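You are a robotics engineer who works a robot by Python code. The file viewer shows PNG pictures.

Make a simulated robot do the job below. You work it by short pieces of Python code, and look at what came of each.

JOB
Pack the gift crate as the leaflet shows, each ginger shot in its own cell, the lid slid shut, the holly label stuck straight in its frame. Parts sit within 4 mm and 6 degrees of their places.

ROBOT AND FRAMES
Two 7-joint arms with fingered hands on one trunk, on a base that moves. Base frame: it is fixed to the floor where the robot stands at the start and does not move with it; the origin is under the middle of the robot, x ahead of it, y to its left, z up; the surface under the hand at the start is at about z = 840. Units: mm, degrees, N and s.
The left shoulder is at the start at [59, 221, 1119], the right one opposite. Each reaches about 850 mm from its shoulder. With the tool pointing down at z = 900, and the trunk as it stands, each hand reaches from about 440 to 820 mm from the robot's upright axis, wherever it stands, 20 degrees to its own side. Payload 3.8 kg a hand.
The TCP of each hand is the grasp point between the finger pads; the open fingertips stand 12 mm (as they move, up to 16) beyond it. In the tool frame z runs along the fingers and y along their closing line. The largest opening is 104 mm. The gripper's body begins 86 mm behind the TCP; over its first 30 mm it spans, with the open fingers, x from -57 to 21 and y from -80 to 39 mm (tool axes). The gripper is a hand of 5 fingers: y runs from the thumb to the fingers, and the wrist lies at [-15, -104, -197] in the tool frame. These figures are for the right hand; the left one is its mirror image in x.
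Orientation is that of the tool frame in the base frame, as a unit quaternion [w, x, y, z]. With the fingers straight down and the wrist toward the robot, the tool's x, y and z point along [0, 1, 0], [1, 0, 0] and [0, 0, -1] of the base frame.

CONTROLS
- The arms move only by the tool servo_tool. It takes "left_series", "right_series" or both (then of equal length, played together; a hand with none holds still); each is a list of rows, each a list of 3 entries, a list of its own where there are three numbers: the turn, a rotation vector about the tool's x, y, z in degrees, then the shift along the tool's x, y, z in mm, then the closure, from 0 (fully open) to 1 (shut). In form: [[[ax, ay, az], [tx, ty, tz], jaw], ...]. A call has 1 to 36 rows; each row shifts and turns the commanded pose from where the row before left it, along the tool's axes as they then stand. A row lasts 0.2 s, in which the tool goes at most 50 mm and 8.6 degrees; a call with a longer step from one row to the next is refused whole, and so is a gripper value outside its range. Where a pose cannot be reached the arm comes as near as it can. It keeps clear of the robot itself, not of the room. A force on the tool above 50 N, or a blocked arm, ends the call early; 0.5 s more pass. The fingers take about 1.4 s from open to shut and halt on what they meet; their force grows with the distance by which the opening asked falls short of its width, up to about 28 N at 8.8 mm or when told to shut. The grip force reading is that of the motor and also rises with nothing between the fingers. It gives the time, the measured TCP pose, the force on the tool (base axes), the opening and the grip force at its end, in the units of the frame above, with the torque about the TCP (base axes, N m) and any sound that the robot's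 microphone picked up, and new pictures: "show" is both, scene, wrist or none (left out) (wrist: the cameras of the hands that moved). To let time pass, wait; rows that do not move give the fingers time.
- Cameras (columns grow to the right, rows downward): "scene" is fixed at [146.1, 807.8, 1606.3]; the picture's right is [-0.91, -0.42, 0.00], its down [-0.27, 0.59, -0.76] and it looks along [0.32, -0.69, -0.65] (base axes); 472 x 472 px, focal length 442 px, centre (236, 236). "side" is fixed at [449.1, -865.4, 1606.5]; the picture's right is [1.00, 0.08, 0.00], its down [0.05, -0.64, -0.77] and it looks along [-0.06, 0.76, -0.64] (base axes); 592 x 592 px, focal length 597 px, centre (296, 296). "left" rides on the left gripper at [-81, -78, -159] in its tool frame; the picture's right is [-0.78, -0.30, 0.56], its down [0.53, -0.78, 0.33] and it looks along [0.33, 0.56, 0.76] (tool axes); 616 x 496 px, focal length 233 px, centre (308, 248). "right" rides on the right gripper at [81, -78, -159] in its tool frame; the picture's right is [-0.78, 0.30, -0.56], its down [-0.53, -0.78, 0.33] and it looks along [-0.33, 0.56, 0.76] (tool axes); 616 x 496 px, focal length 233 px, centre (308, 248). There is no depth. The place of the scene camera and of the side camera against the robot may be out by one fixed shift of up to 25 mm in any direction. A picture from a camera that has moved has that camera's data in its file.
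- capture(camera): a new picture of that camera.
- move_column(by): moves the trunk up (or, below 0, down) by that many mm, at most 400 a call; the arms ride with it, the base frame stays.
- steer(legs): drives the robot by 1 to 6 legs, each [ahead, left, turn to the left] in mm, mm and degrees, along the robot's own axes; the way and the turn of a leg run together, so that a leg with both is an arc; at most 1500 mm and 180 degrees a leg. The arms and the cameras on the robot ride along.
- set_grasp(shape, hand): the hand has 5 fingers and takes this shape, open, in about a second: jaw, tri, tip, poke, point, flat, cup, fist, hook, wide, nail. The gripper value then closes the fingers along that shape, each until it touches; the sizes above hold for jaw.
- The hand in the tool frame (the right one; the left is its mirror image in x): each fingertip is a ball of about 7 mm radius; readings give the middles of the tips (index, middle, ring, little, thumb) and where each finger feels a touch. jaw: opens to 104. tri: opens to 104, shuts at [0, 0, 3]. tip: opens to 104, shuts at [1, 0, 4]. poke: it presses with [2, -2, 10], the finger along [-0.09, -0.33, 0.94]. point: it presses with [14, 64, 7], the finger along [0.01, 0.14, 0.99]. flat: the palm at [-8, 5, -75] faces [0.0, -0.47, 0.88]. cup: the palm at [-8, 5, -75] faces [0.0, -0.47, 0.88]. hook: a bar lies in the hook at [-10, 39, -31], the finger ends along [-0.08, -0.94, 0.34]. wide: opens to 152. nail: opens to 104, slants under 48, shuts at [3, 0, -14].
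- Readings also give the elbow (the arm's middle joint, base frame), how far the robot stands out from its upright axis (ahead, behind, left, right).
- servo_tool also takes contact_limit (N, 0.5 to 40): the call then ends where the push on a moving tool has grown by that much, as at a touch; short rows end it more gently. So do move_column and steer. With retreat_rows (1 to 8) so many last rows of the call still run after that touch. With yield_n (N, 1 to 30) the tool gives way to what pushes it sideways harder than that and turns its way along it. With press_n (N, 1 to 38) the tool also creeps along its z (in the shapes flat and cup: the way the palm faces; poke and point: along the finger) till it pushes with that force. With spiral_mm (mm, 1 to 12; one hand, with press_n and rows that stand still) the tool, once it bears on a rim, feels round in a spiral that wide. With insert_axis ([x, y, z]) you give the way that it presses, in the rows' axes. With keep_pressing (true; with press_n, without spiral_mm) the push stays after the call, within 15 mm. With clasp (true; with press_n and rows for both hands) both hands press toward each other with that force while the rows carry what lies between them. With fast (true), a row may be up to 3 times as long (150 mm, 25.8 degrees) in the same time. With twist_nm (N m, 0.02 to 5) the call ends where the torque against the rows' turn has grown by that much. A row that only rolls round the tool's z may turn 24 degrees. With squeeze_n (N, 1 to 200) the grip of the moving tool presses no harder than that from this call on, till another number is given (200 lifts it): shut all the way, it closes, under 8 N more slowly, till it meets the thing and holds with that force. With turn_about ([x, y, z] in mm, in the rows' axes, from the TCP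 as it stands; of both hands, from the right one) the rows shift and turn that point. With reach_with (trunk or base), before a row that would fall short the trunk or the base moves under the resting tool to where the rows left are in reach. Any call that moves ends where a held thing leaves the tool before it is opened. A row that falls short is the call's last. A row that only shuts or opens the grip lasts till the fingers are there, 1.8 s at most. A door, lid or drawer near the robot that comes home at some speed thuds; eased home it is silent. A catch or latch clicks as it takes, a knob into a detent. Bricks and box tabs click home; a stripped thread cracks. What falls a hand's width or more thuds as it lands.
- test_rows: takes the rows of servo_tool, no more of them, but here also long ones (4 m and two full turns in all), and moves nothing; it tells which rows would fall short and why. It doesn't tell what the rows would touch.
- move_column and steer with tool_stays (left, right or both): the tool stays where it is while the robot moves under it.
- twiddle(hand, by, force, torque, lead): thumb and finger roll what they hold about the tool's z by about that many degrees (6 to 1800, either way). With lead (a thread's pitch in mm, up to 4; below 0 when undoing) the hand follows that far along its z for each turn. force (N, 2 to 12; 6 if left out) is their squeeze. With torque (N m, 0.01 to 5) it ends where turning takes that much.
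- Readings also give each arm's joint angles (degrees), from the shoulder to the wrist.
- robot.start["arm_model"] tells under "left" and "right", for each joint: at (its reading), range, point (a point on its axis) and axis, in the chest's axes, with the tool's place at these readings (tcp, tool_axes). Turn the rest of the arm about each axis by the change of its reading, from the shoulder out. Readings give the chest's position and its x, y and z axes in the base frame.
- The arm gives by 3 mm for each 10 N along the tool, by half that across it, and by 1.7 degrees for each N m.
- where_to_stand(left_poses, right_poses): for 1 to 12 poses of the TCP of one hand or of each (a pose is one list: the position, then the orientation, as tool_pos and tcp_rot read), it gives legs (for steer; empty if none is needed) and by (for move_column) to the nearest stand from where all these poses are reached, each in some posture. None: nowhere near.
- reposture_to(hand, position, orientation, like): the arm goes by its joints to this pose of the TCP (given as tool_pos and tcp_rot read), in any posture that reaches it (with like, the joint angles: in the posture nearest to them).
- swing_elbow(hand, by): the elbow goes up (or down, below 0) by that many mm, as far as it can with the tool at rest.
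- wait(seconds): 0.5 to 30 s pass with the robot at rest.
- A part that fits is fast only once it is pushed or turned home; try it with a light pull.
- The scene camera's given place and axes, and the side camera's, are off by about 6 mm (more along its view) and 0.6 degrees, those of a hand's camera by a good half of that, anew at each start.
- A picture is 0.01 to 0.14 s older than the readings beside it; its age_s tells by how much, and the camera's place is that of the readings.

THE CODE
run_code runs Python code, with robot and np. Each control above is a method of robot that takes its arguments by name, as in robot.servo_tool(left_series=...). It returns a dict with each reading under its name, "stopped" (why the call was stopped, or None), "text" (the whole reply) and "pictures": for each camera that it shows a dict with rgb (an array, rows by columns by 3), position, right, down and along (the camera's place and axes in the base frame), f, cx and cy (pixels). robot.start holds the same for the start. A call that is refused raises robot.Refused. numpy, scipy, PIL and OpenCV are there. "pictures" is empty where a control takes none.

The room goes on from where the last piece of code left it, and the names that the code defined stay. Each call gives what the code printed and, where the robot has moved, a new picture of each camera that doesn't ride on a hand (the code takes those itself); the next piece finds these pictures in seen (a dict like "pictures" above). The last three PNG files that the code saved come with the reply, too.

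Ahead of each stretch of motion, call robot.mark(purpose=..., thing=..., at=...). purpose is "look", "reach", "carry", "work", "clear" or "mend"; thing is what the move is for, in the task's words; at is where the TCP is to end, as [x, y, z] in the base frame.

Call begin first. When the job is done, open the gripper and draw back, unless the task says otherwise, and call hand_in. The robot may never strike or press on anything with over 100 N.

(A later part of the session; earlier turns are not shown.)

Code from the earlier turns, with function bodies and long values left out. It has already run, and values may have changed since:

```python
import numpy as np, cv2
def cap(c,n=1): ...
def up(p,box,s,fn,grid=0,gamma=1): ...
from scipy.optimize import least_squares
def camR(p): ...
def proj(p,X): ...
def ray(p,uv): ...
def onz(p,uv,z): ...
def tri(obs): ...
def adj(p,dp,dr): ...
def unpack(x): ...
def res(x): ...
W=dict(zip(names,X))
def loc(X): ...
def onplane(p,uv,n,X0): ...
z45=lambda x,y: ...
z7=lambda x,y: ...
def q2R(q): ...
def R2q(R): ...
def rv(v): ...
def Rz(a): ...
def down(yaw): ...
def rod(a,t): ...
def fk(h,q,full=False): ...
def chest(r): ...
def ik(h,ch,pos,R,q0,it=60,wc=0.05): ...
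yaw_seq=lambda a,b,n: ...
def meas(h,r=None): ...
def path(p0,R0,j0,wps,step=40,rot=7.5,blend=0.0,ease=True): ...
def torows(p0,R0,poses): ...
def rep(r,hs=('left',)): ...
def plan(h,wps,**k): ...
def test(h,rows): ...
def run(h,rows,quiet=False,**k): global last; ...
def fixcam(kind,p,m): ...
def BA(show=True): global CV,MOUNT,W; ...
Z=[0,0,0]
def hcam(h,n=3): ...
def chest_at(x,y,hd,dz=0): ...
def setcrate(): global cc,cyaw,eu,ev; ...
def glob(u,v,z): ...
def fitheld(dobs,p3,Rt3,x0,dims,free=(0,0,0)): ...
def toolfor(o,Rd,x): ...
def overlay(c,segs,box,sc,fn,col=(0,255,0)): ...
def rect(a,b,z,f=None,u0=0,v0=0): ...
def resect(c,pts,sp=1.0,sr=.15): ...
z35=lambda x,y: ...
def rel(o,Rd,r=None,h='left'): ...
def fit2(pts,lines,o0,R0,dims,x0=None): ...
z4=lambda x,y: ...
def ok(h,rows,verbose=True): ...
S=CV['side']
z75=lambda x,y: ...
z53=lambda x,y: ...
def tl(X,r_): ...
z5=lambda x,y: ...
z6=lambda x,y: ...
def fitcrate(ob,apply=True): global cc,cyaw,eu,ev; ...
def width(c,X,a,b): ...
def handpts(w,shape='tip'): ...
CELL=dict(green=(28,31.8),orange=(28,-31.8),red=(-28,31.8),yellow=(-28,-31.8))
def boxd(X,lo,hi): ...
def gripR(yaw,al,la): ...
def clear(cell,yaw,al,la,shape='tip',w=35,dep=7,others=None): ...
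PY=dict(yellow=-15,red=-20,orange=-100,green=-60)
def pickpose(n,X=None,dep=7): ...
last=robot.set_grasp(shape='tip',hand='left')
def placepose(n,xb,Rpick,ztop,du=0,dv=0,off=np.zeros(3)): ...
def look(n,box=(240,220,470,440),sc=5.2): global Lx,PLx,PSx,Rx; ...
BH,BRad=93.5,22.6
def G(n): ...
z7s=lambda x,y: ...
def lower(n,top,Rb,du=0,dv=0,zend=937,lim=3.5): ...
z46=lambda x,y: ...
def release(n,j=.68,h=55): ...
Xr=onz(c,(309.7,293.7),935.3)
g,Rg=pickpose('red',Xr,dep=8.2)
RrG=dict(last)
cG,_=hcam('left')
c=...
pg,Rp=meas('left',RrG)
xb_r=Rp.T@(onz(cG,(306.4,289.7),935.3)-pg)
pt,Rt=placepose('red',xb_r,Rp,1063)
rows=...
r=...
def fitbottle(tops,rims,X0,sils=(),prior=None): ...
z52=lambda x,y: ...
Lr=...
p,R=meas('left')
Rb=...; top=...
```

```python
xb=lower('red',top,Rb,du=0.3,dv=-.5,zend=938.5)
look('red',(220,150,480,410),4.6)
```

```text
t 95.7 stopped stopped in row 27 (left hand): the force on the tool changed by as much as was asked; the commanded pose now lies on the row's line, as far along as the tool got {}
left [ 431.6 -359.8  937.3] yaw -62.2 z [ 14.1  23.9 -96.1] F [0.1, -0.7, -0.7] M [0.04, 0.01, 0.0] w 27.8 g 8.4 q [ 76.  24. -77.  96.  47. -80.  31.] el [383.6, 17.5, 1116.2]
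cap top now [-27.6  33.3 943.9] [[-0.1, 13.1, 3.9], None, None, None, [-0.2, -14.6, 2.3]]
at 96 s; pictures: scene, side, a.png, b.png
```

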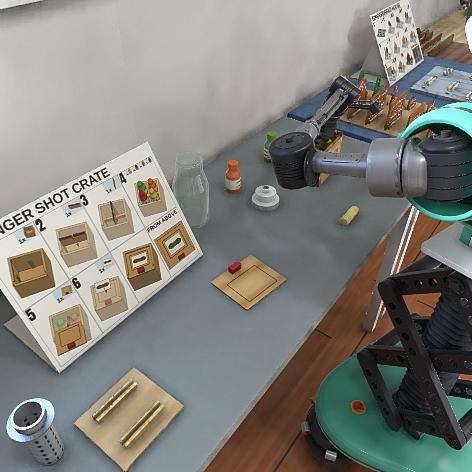

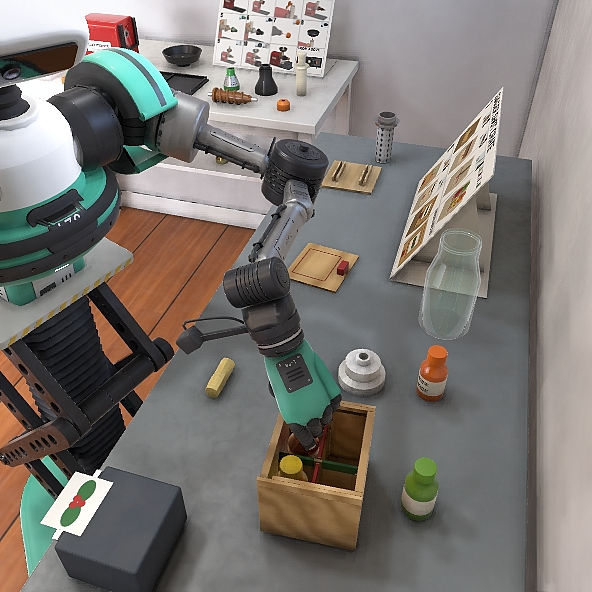

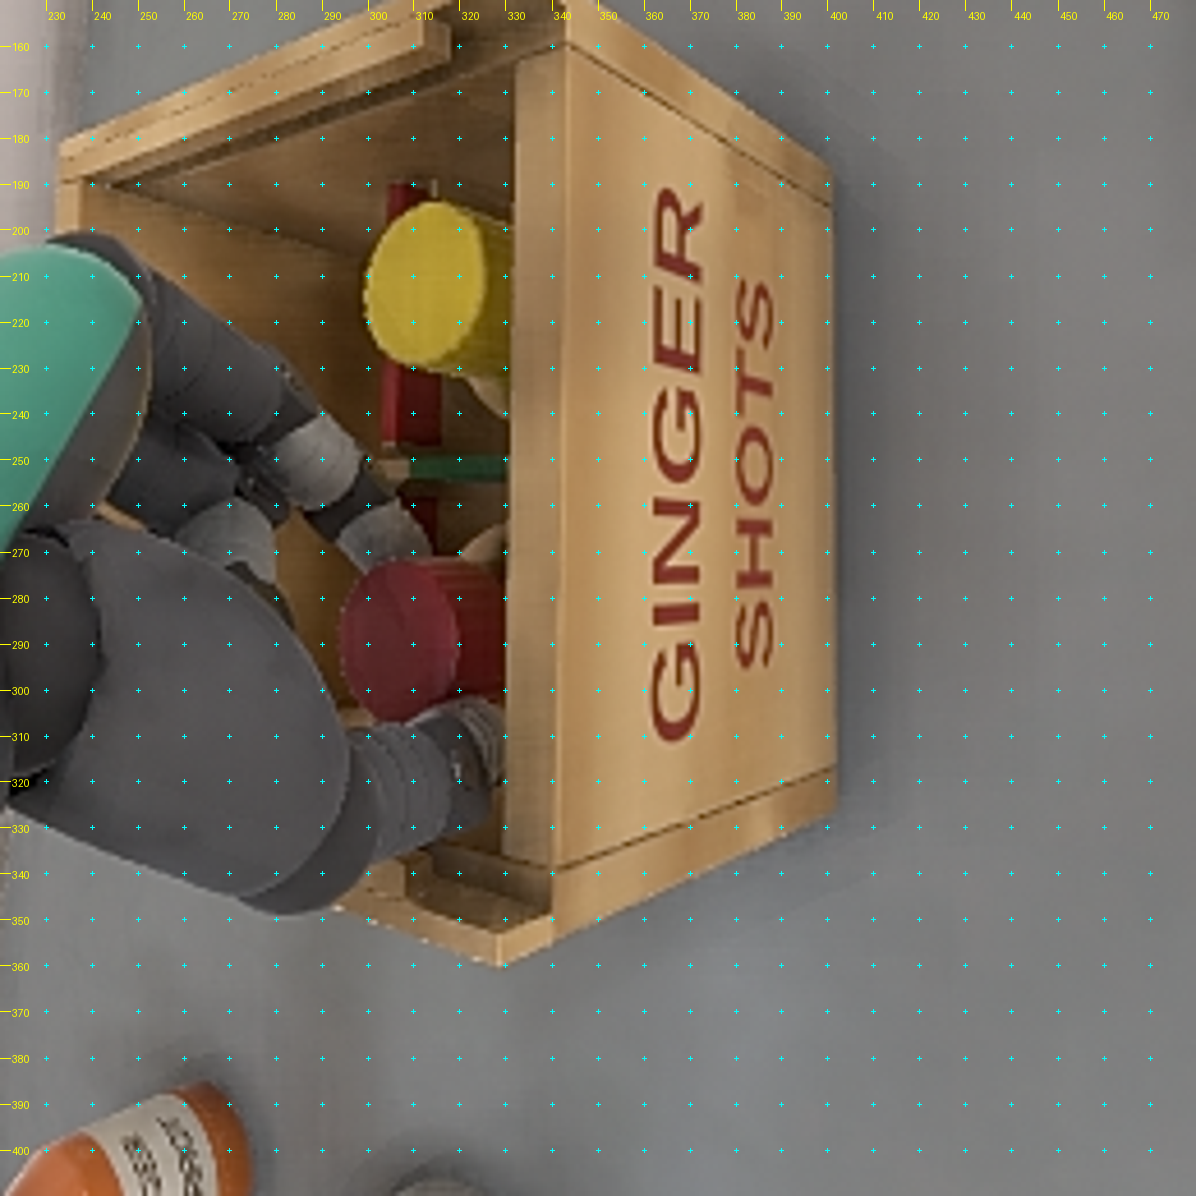

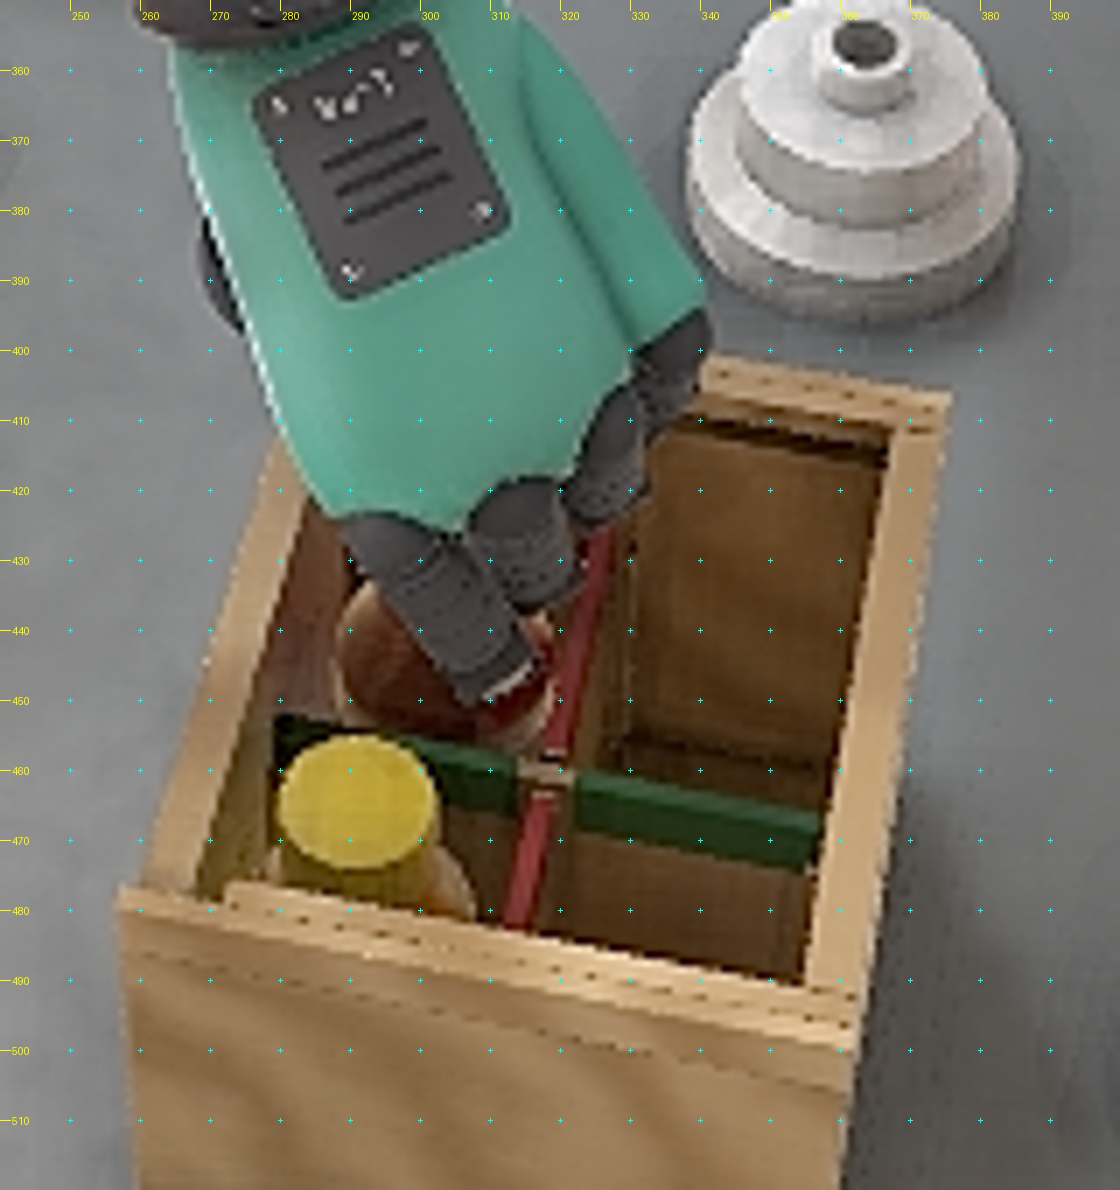

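```python
r=release('red',j=.70)
g,Rg=pickpose('orange',dep=7.5)
robot.mark(purpose='reach',thing='orange ginger shot',at=g.tolist())
rows=plan('left',[([510,-300,1015],gripR(-80,4,23),.52),(g+[-25,-20,65],Rg,.52),(g+[0,0,30],Rg,.52)],blend=1.2,step=40)
if ok('left',rows):
    r=run('left',rows);print(r['left_fingertips'])
    c,_=hcam('left');up(c,(240,210,400,380),7,'a.png',10);print(proj(c,W['orange']))
    up(cap('side',3),(240,350,400,520),7,'b.png',10,gamma=.8)
```

```text
t 97.2 stopped None {}
left [ 430.7 -358.7  992.1] yaw -62.2 z [ 14.1  23.9 -96.1] F [0.1, 0.2, 0.4] M [0.02, -0.02, 0.0] w 30.2 g 0.1 q [ 80.  23. -73.  96.  52. -86.  29.] el [387.4, 10.7, 1138.3]
9 every row is in reach
t 99.6 stopped None {}
left [ 628.8 -195.5  960.3] yaw -99.9 z [ 48.5 -13.5 -86.4] F [-0.3, -0.1, 0.4] M [0.0, 0.03, -0.02] w 48.0 g 0.0 q [ 69.  58. -66.  90.  88. -44. -56.] el [366.9, 195.5, 1133.5]
[[0.1, 32.0, 4.4], [8.6, -3.9, -47.4], [24.6, -6.5, -55.7], [36.3, -8.2, -62.6], [0.8, -32.8, 3.2]]
[337.6 286.2]
at 100 s; pictures: scene, side, a.png, b.png
```

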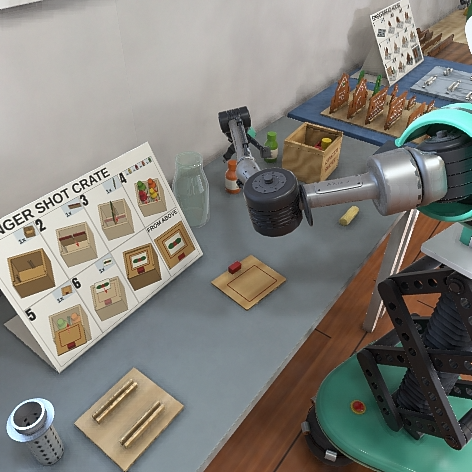

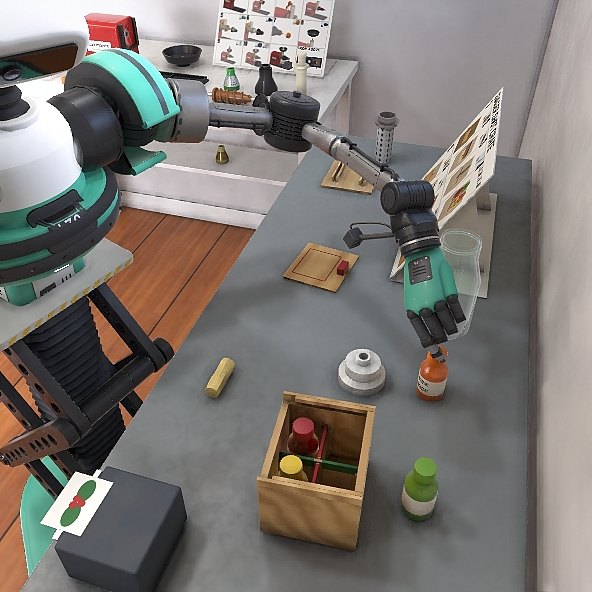

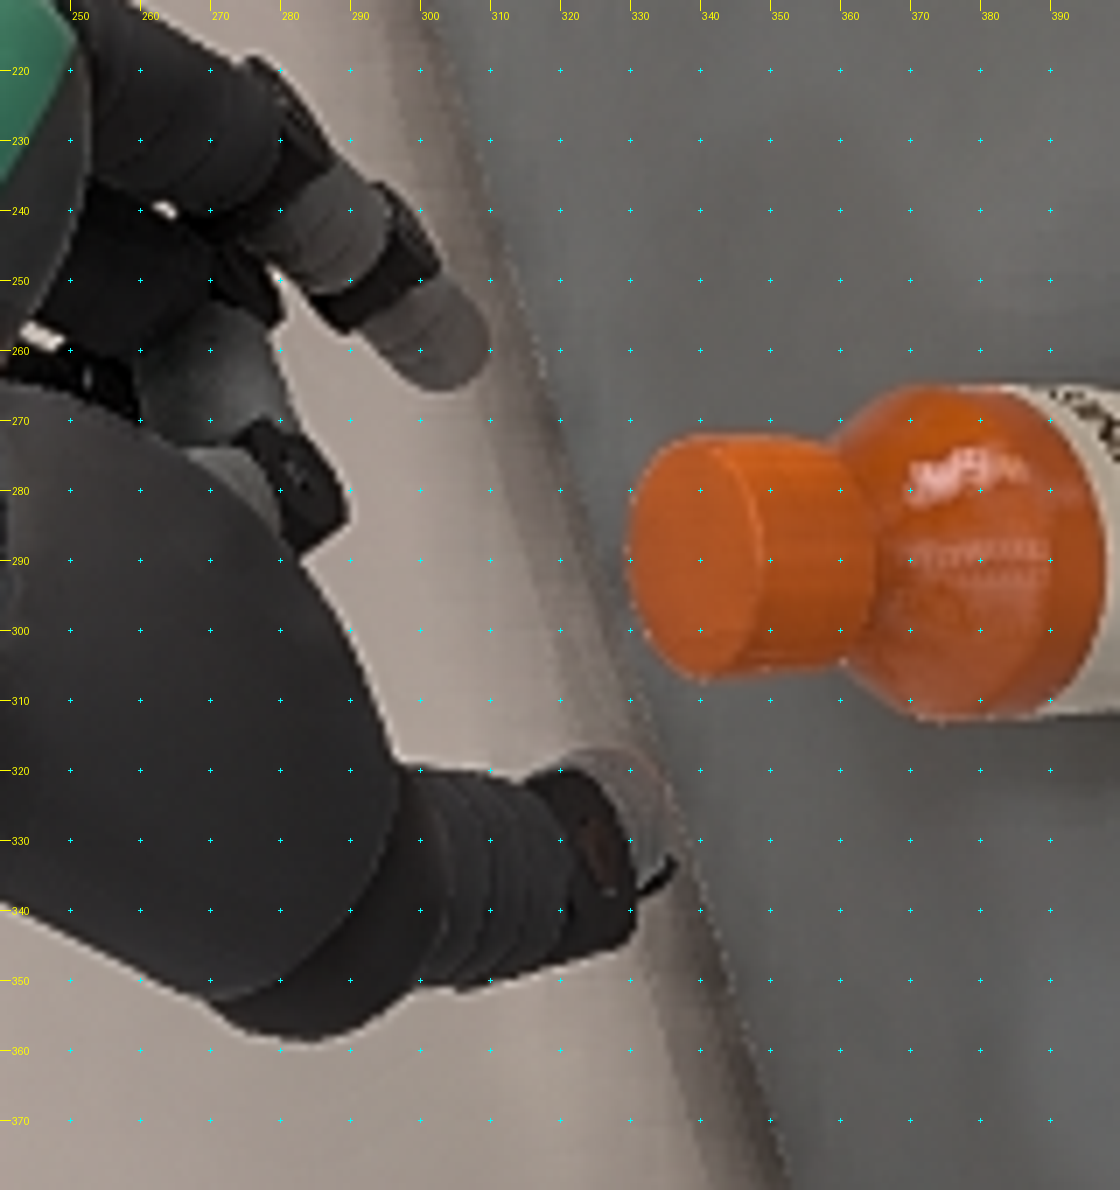

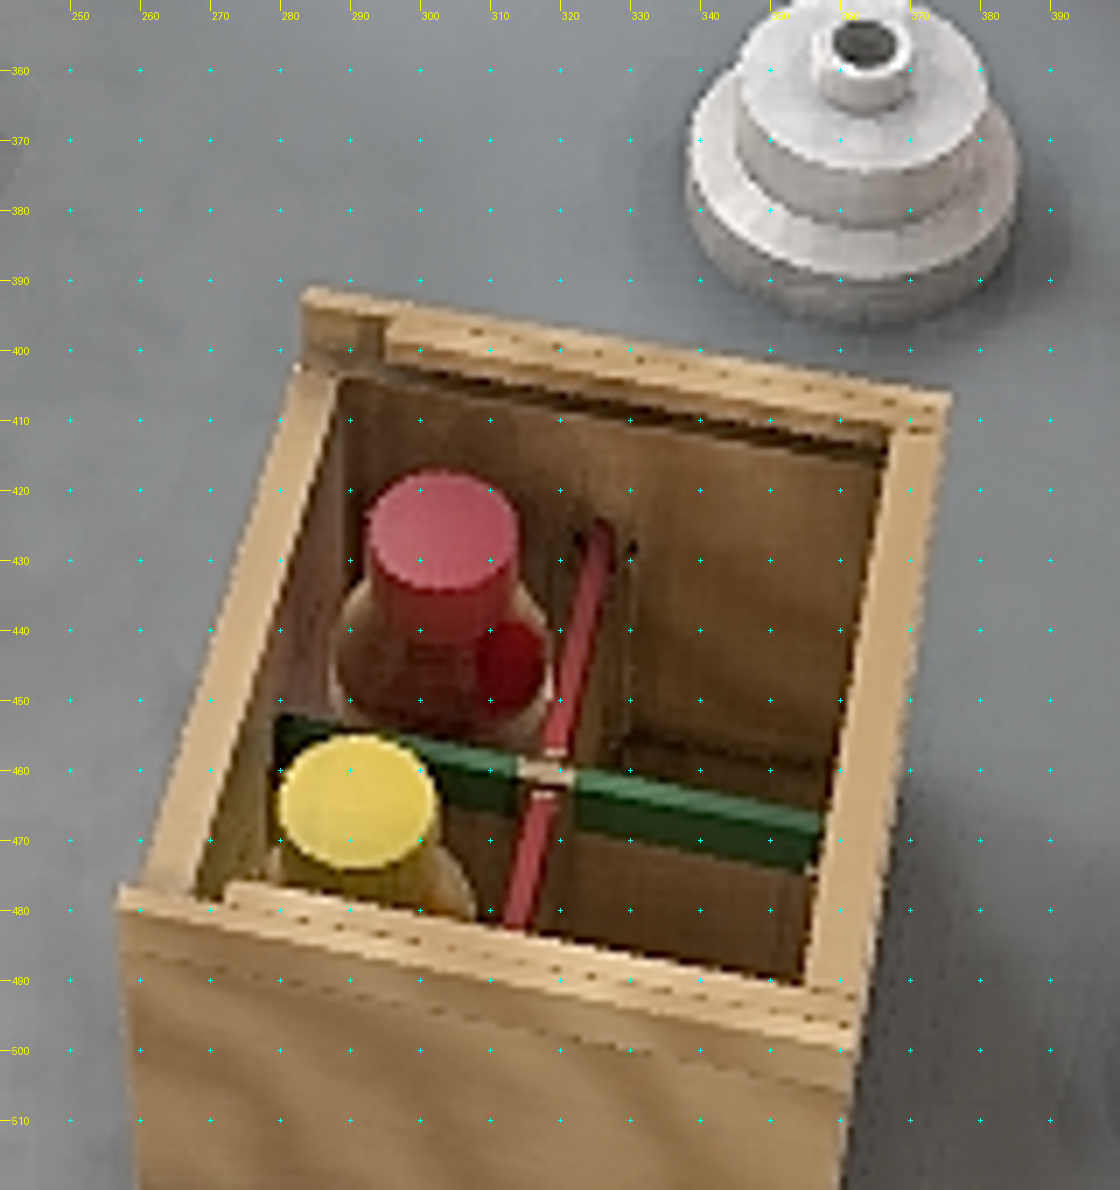

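```python
print('red',loc(onz(S,z7s(443,530),943.5)))
def onray(c,uv,X0,sig=(2,2,1.5)):
    d=ray(c,uv);w=1/np.array(sig)**2;t=((X0-c['position'])*w)@d/((d*w)@d);return c['position']+t*d
Xo=onray(c,(339.5,289.4),W['orange']);print(Xo,onz(c,(339.5,289.4),935.3),W['orange'],onz(S,(437.6,351.9),935.3))
g,Rg=pickpose('orange',Xo,dep=7)
r=run('left',plan('left',[(g,Rg,.56)],step=12));p,R=meas('left');print(g,p-g)
c,_=hcam('left');up(c,(260,220,400,360),7,'a.png',10)
T=np.array(r['left_fingertips']);print(T[[0,4]],proj(c,Xo),(p+T[[0,4]]@R.T))
PSo=cap('side',3);up(PSo,(400,310,480,410),10,'b.png',10);print(proj(S,p+T[[0,4]]@R.T))
```

```text
red [-27.6  33.2 943.5]
[ 627.4 -190.7  934.1] [ 626.1 -189.6  935.3] [ 626.6 -193.5  935.1] [ 626.8 -193.8  935.3]
t 100.8 stopped None {}
left [ 625.  -189.8  929.9] yaw -99.9 z [ 48.2 -12.8 -86.7] F [0.0, 0.0, -0.2] M [0.01, 0.01, 0.02] w 45.7 g 0.1 q [ 66.  59. -66.  90.  87. -41. -57.] el [361.1, 196.3, 1121.8]
[ 625.7 -191.   930. ] [-0.7  1.2 -0.1]
[[ -0.2  30.    4.6]
 [ -0.5 -30.6   3.2]] [304.6 289.8] [[ 621.9 -219.9  927.3]
 [ 631.4 -160.   925.4]]
[[435.2 367.5]
 [437.6 341.5]]
at 101 s; pictures: scene, side, a.png, b.png
```

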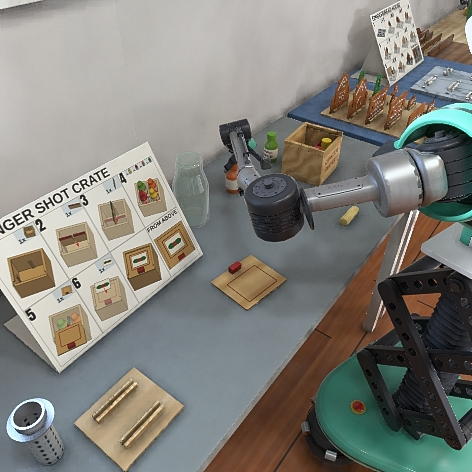

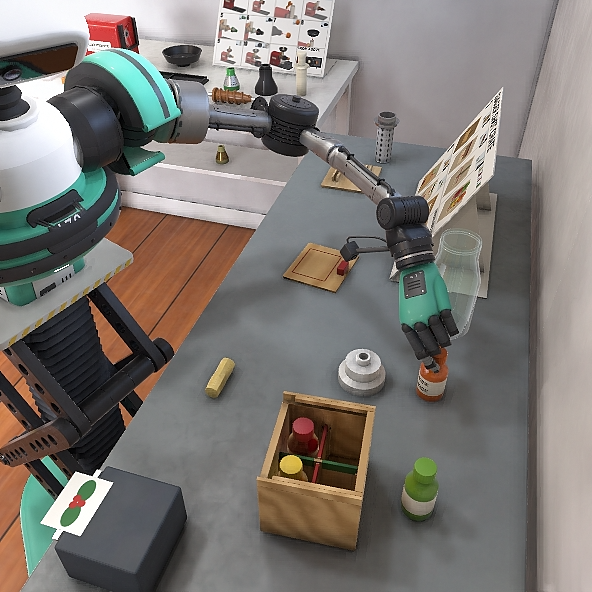

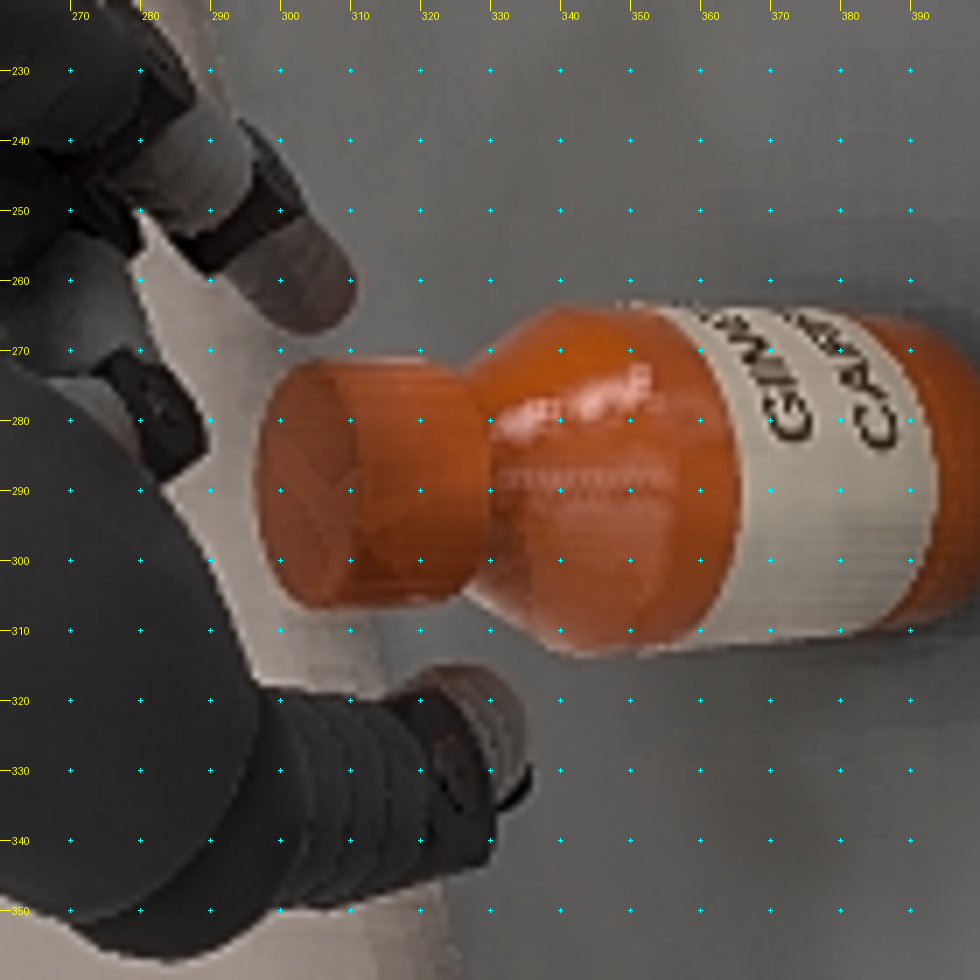

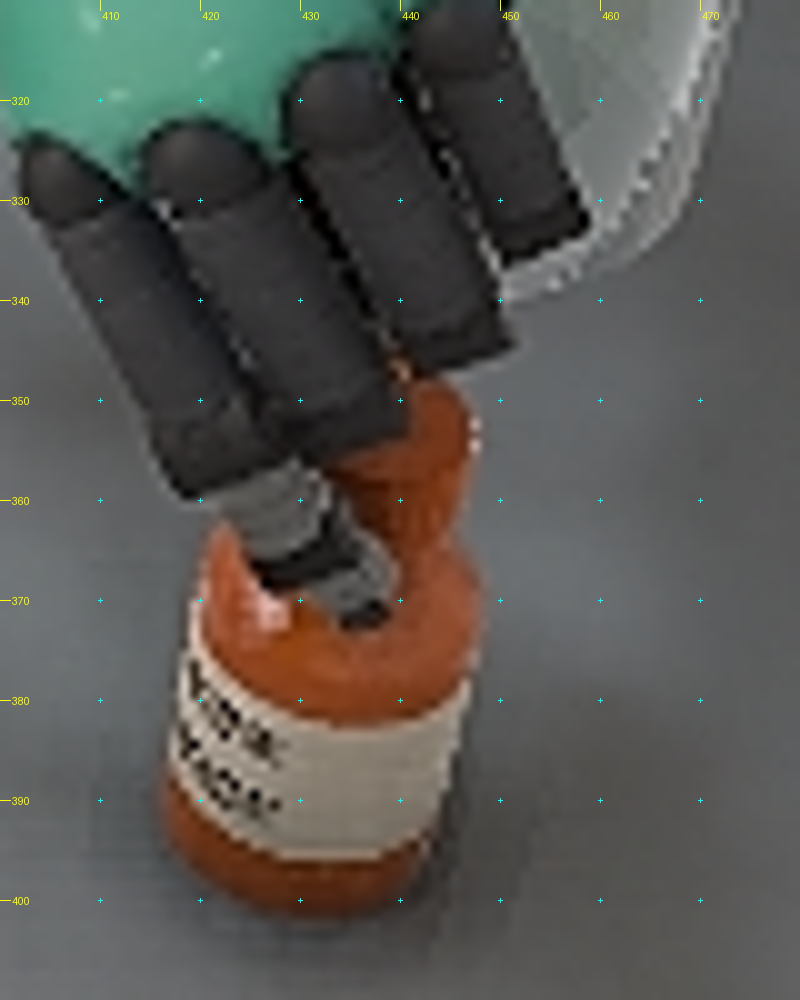

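```python
def grab_and_carry(n,X,via):
    global RG,xbG
    r=run('left',[[Z,Z,1.0],[Z,Z,1.0]],squeeze_n=8);print(r['left_touch'])
    RG=dict(last);p,Rp=meas('left');xbG=Rp.T@(X-p);print(xbG)
    if not(r['left_touch'][0] and r['left_touch'][4] and r['left_width']>22): return False
    robot.mark(purpose='carry',thing=n+' ginger shot',at=glob(*CELL[n],938).tolist())
    pt,Rt=placepose(n,xbG,Rp,1063)
    rows=torows(p,Rp,[(p+[0,0,5],Rp,1)])+torows(p+[0,0,5],Rp,path(p+[0,0,5],Rp,1,via(p,Rp,pt,Rt)+[(pt,Rt,1)],step=30,blend=1.0))
    if ok('left',rows):
        r=run('left',rows);print(pt,r['left_touch']);return True
Xo=onray(c,(303.8,289.4),W['orange'],(1,3,1.5));print(Xo)
if grab_and_carry('orange',Xo,lambda p,Rp,pt,Rt:[(p+[-10,-15,110],Rz(-4)@Rp,1),(pt+[40,70,18],Rz(8)@Rt,1)]): look('orange',(260,180,490,400))
```

```text
[ 626.9 -190.6  935.1]
t 102.3 stopped None {}
left [ 625.2 -189.8  930. ] yaw -99.9 z [ 48.  -12.8 -86.8] F [-0.2, -0.4, -0.7] M [0.0, -0.01, -0.03] w 23.1 g 8.4 q [ 66.  58. -66.  90.  87. -41. -57.] el [361.9, 201.0, 1124.6]
[[0.0, 10.2, 4.2], None, None, None, [0.1, -17.4, 2.7]]
[ 4.   0.8 -3.5]
15 every row is in reach
t 105.8 stopped None {}
left [ 474.  -428.  1056.9] yaw -132.4 z [ 33.9 -36.9 -86.5] F [-0.5, -0.5, -1.9] M [0.01, -0.01, -0.01] w 23.0 g 7.8 q [ 83.  24. -67.  78.  94. -60. -66.] el [393.4, 20.6, 1152.0]
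[ 476.5 -429.9 1057.9] [[-0.1, 11.2, 3.6], None, None, None, [0.0, -16.8, 3.1]]
at 106 s; pictures: scene, side, a.png, b.png
```

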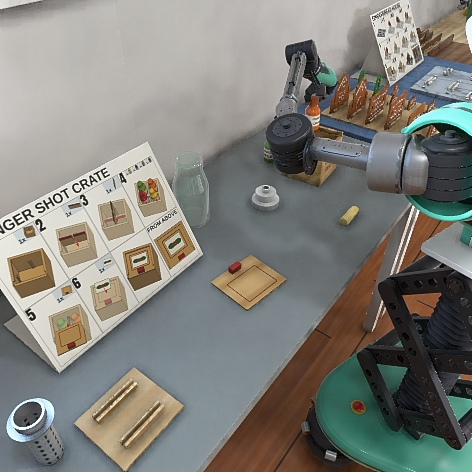

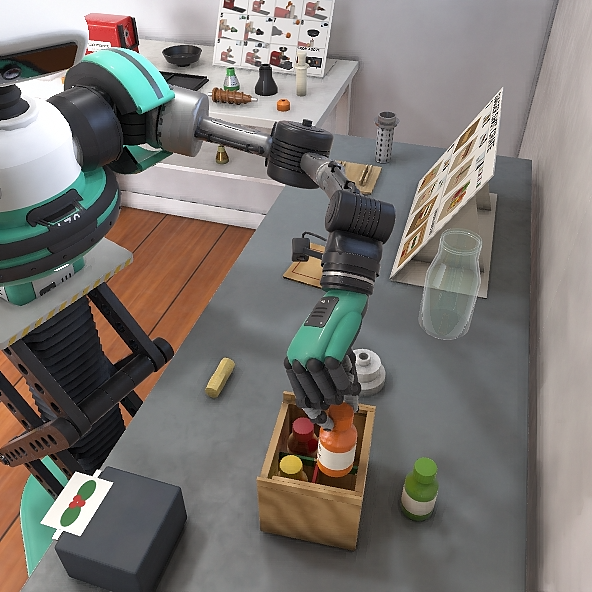

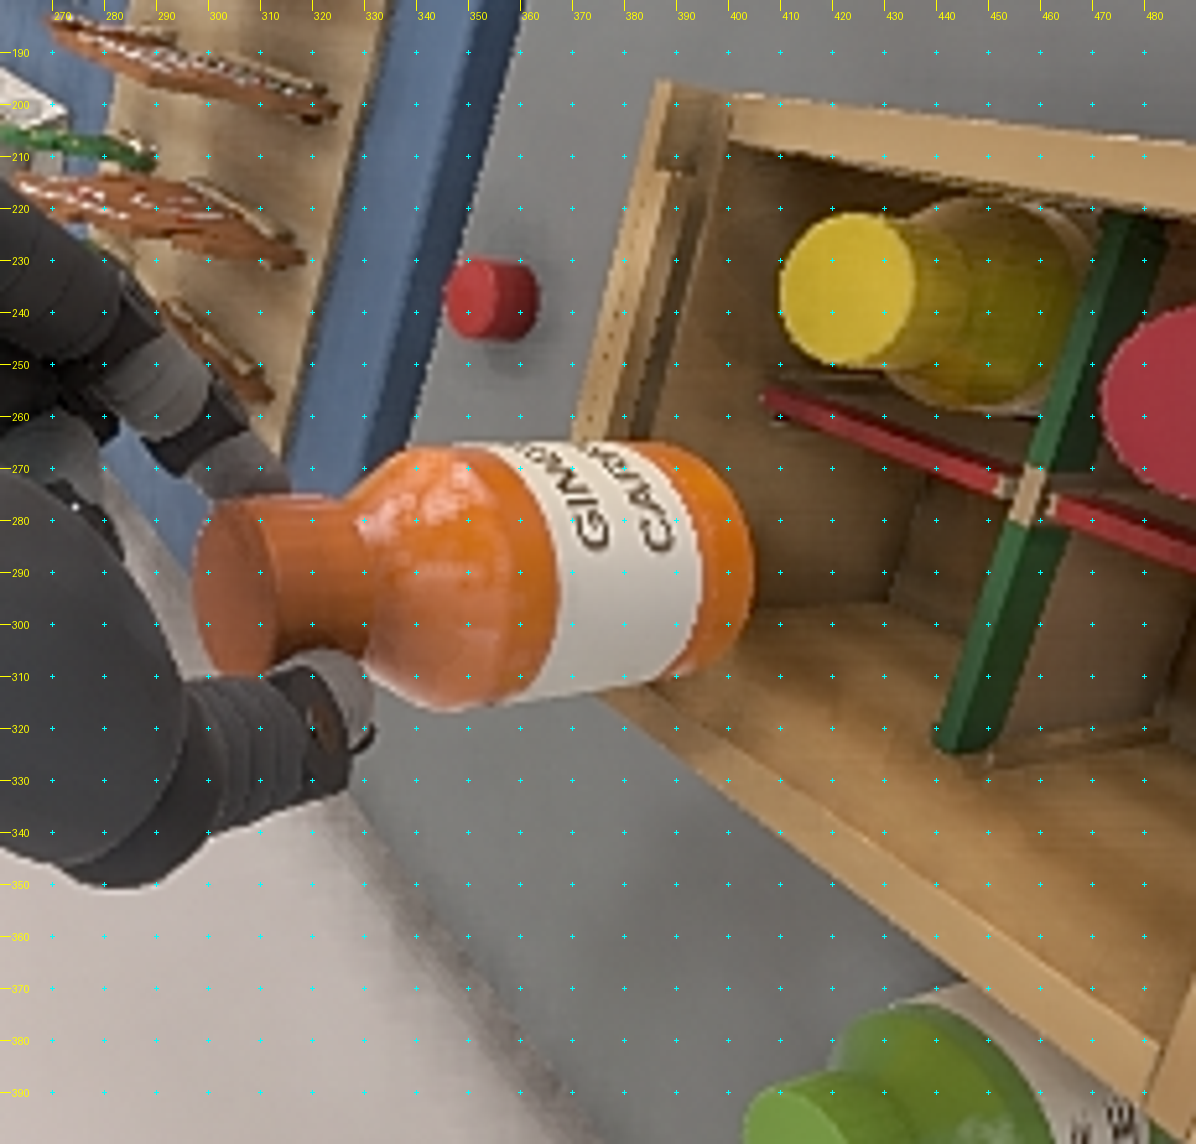

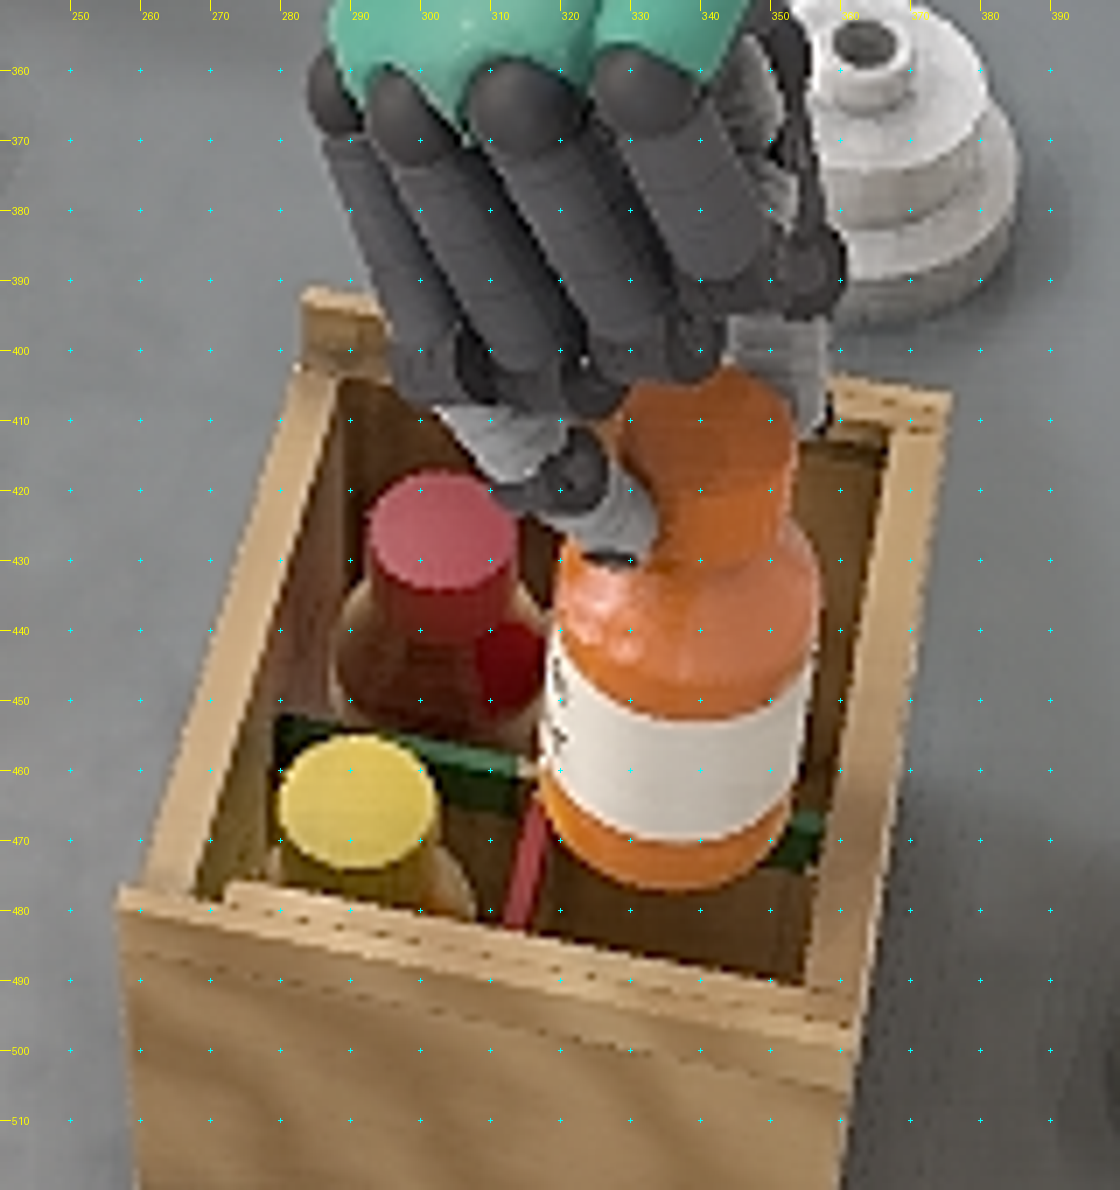

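```python
z52=lambda x,y:(260+x/5.2,180+y/5.2)
Lr=resect(Lx,[(G('FR'),z52(657,79)),(G('mid'),z52(1026,495)),(glob(-30.5,-29.9,943.5),z52(847,290)),(glob(0,-61,917.7),z52(764,397)),(glob(53,0,917.7),z52(947,741)),(G('BLi'),z52(1162,1048))],2,.2)
p,R=meas('left')
top,foot,Rb=fitbottle([(Lr,z52(235,587)),(S,z7s(707,420))],[(Lr,z52(755,565)),(Lr,z52(725,480)),(Lr,z52(727,648)),(S,z7s(668,892)),(S,z7s(567,850)),(S,z7s(764,855))],p+R@xbG,
 [(Lr,z52(560,442)),(Lr,z52(580,694)),(S,z7s(552,640)),(S,z7s(541,750)),(S,z7s(815,660)),(S,z7s(802,770))])
print(loc(p+R@xbG),last['left_fingertips'])
```

```text
resect [-1.27, -1.61, 0.17, -0.04, -0.11, 0.0] [ 0.2 -0.1  0.3  0.2 -0.9 -0.2  0.   0.1 -0.6  2.1  0.2 -0.7]
top [  26.5  -28.5 1064.1] foot [ 25.9 -33.4 970.7] tilt,r [-3.   0.8 22.6] res [-0.5  0.8 -0.8 -0.1  0.   0.3 -0.8 -0.3  0.1 -0.9 -0.   0.  -0.8 -0.2  0.2  0.3 -0.1  0.  -0.4]
[  25.3  -30.2 1062. ] [[0.2, 16.2, 3.7], [8.1, -2.5, -58.8], [25.7, -5.0, -65.7], [37.0, -4.9, -69.8], [0.0, -22.5, 3.1]]
at 106 s; pictures: none, as the robot has not moved
```

```python
xb=lower('orange',top,Rb,du=-0.5,dv=0.3,zend=938.5)
look('orange',(220,150,480,410),4.6)
```

```text
t 111.9 stopped stopped in row 27 (left hand): the force on the tool changed by as much as was asked; the commanded pose now lies on the row's line, as far along as the tool got {}
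left [ 473.6 -432.8  938.1] yaw -132.3 z [ 35.2 -32.1 -87.9] F [-0.1, 0.0, 1.2] M [0.03, -0.01, 0.03] w 23.7 g 7.7 q [ 74.  22. -71.  73.  89. -53. -72.] el [383.9, 11.8, 1103.4]
cap top now [ 26.6 -33.7 945.3] [[-1.1, 11.6, 3.9], None, None, None, [-1.5, -17.2, 2.7]]
at 112 s; pictures: scene, side, a.png, b.png
```

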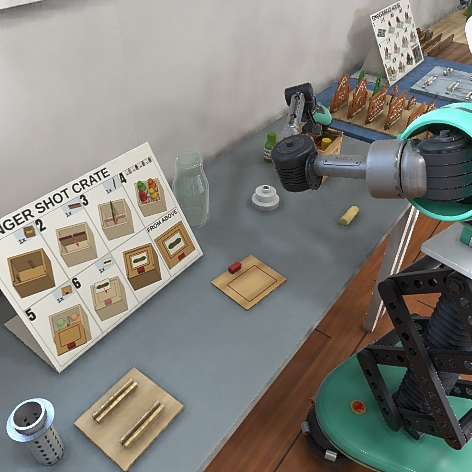

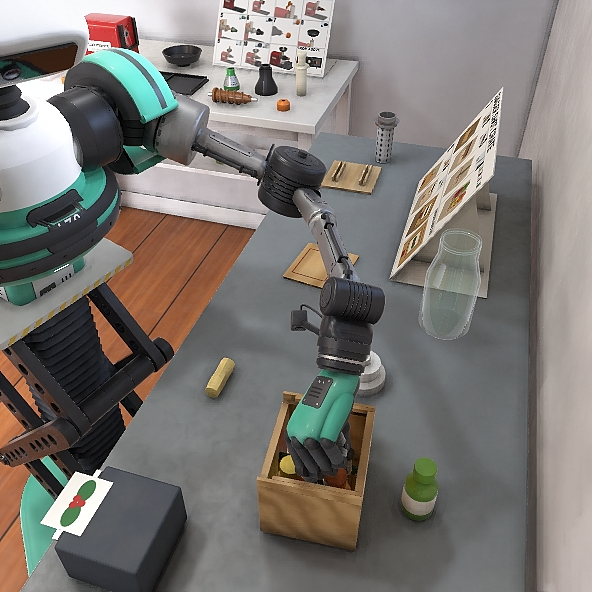

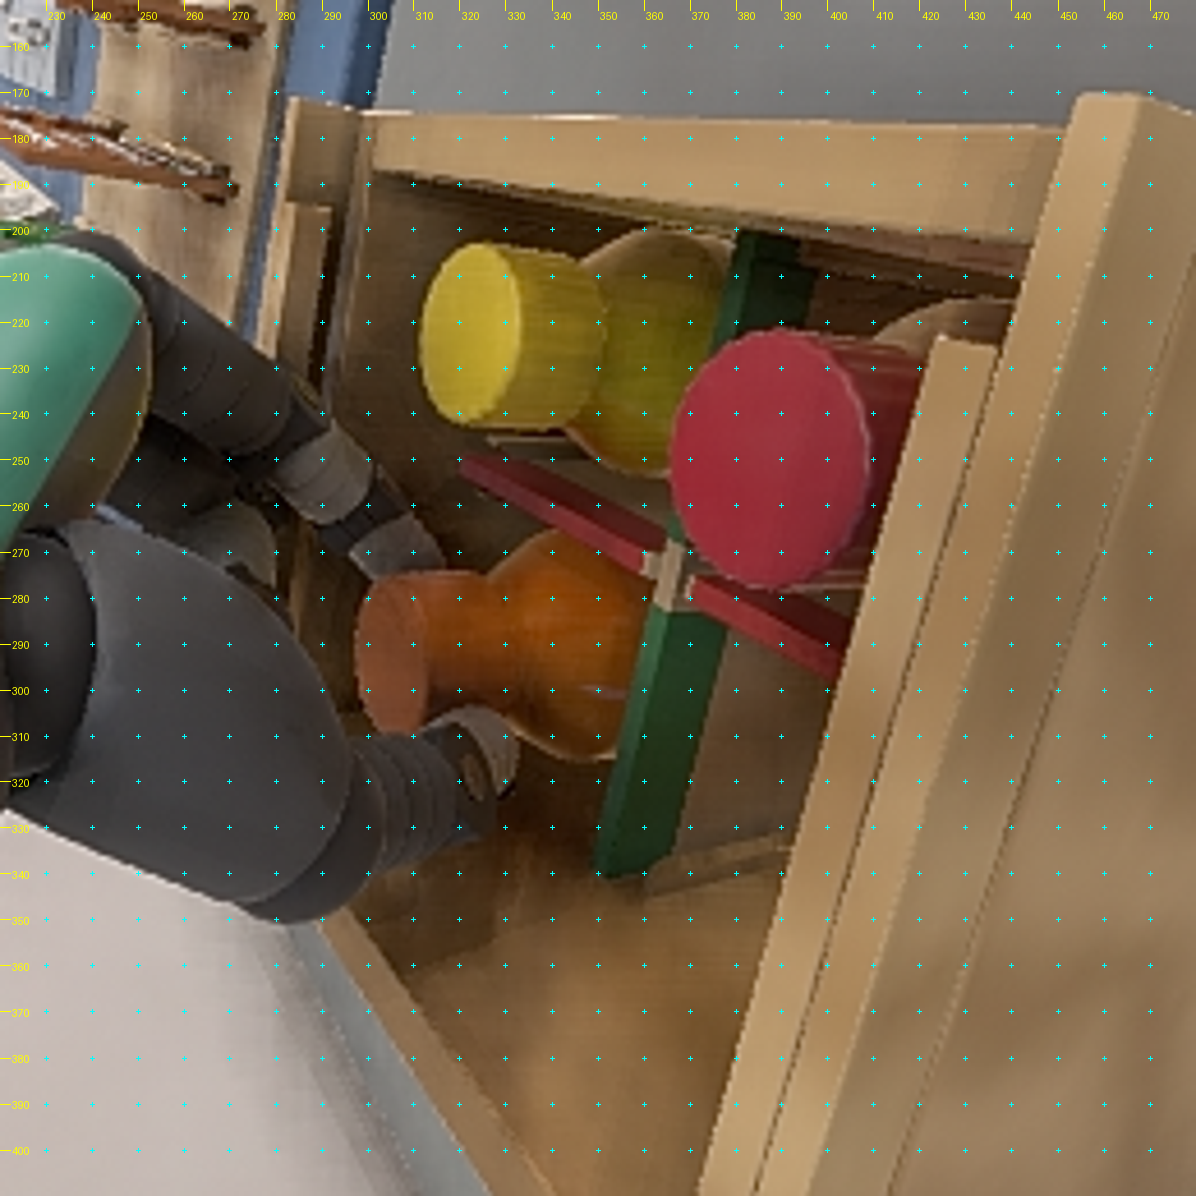

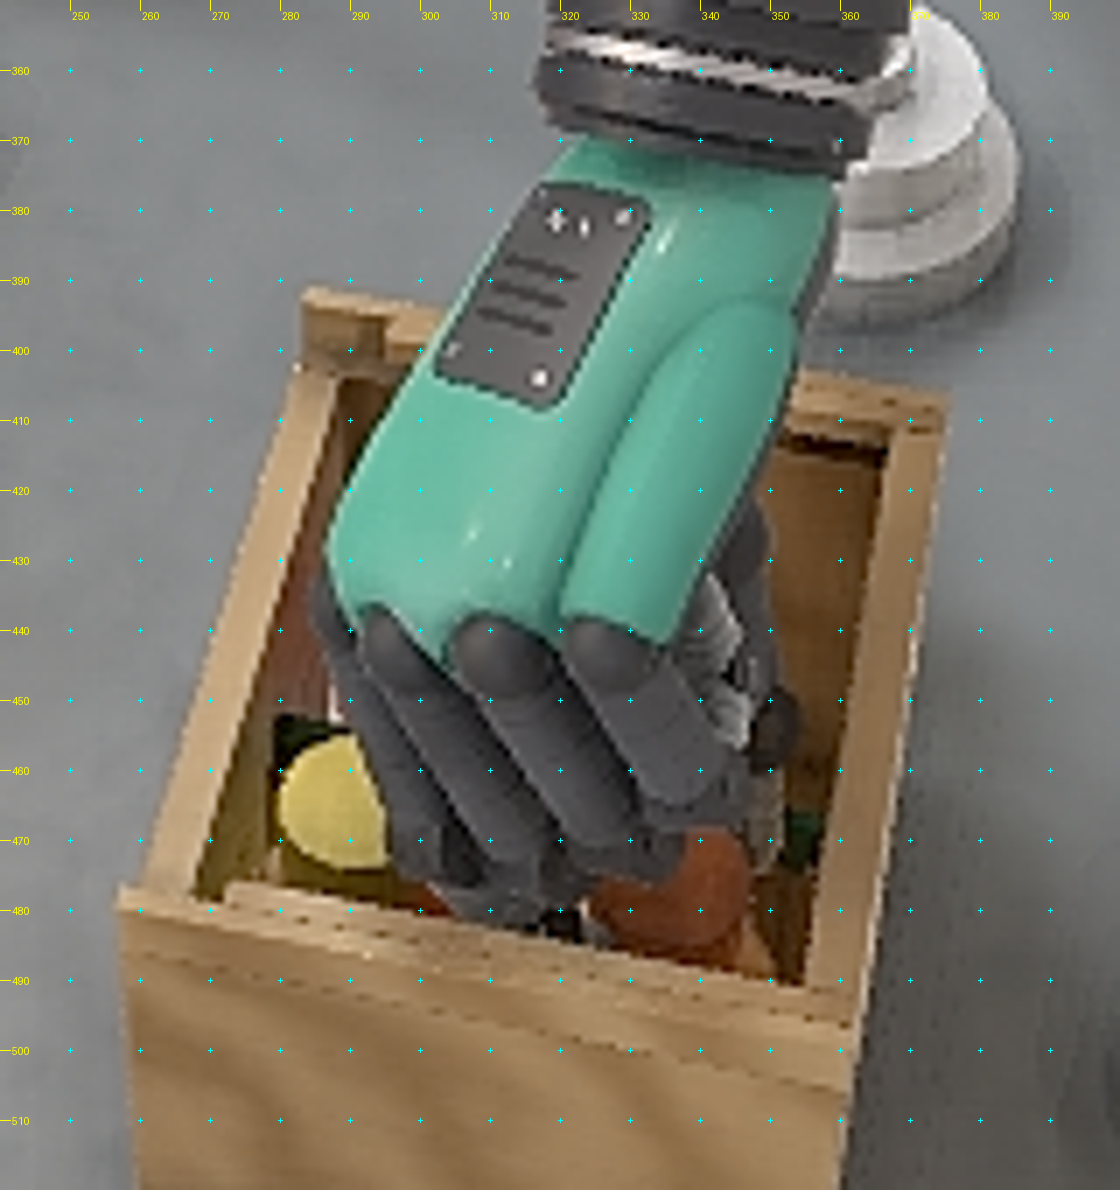

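```python
r=release('orange',j=.67)
PY['green']=-70
g,Rg=pickpose('green',dep=7)
robot.mark(purpose='reach',thing='green ginger shot',at=g.tolist())
rows=plan('left',[(g+[-25,-5,70],gripR(-80,2,30),.52),(g+[0,0,30],Rg,.52)],blend=1.2,step=40)
if ok('left',rows):
    r=run('left',rows);print(r['left_fingertips'])
    c,_=hcam('left');up(c,(240,210,400,380),7,'a.png',10);print(proj(c,W['green']))
    up(cap('side',3),(240,350,480,540),5,'b.png',10,gamma=.8)
```

```text
t 114.2 stopped None {}
left [ 474.4 -431.4  993.8] yaw -132.3 z [ 35.2 -32.1 -87.9] F [0.1, -0.3, -0.9] M [0.01, -0.01, 0.03] w 35.8 g 0.0 q [ 78.  22. -69.  76.  90. -58. -68.] el [385.3, 11.8, 1127.8]
10 every row is in reach
t 116.8 stopped None {}
left [ 591.3 -406.5  958.4] yaw -70.1 z [ 45.6  21.2 -86.4] F [0.1, 0.4, 0.3] M [-0.01, 0.02, -0.02] w 49.1 g 0.2 q [ 84.  14. -81.  64.  44. -60.   6.] el [380.0, -32.3, 1145.0]
[[0.0, 32.0, 4.2], [9.1, -4.3, -47.4], [24.8, -7.2, -56.2], [36.3, -7.7, -62.5], [-0.1, -31.7, 2.5]]
[334.6 287.5]
at 117 s; pictures: scene, side, a.png, b.png
```

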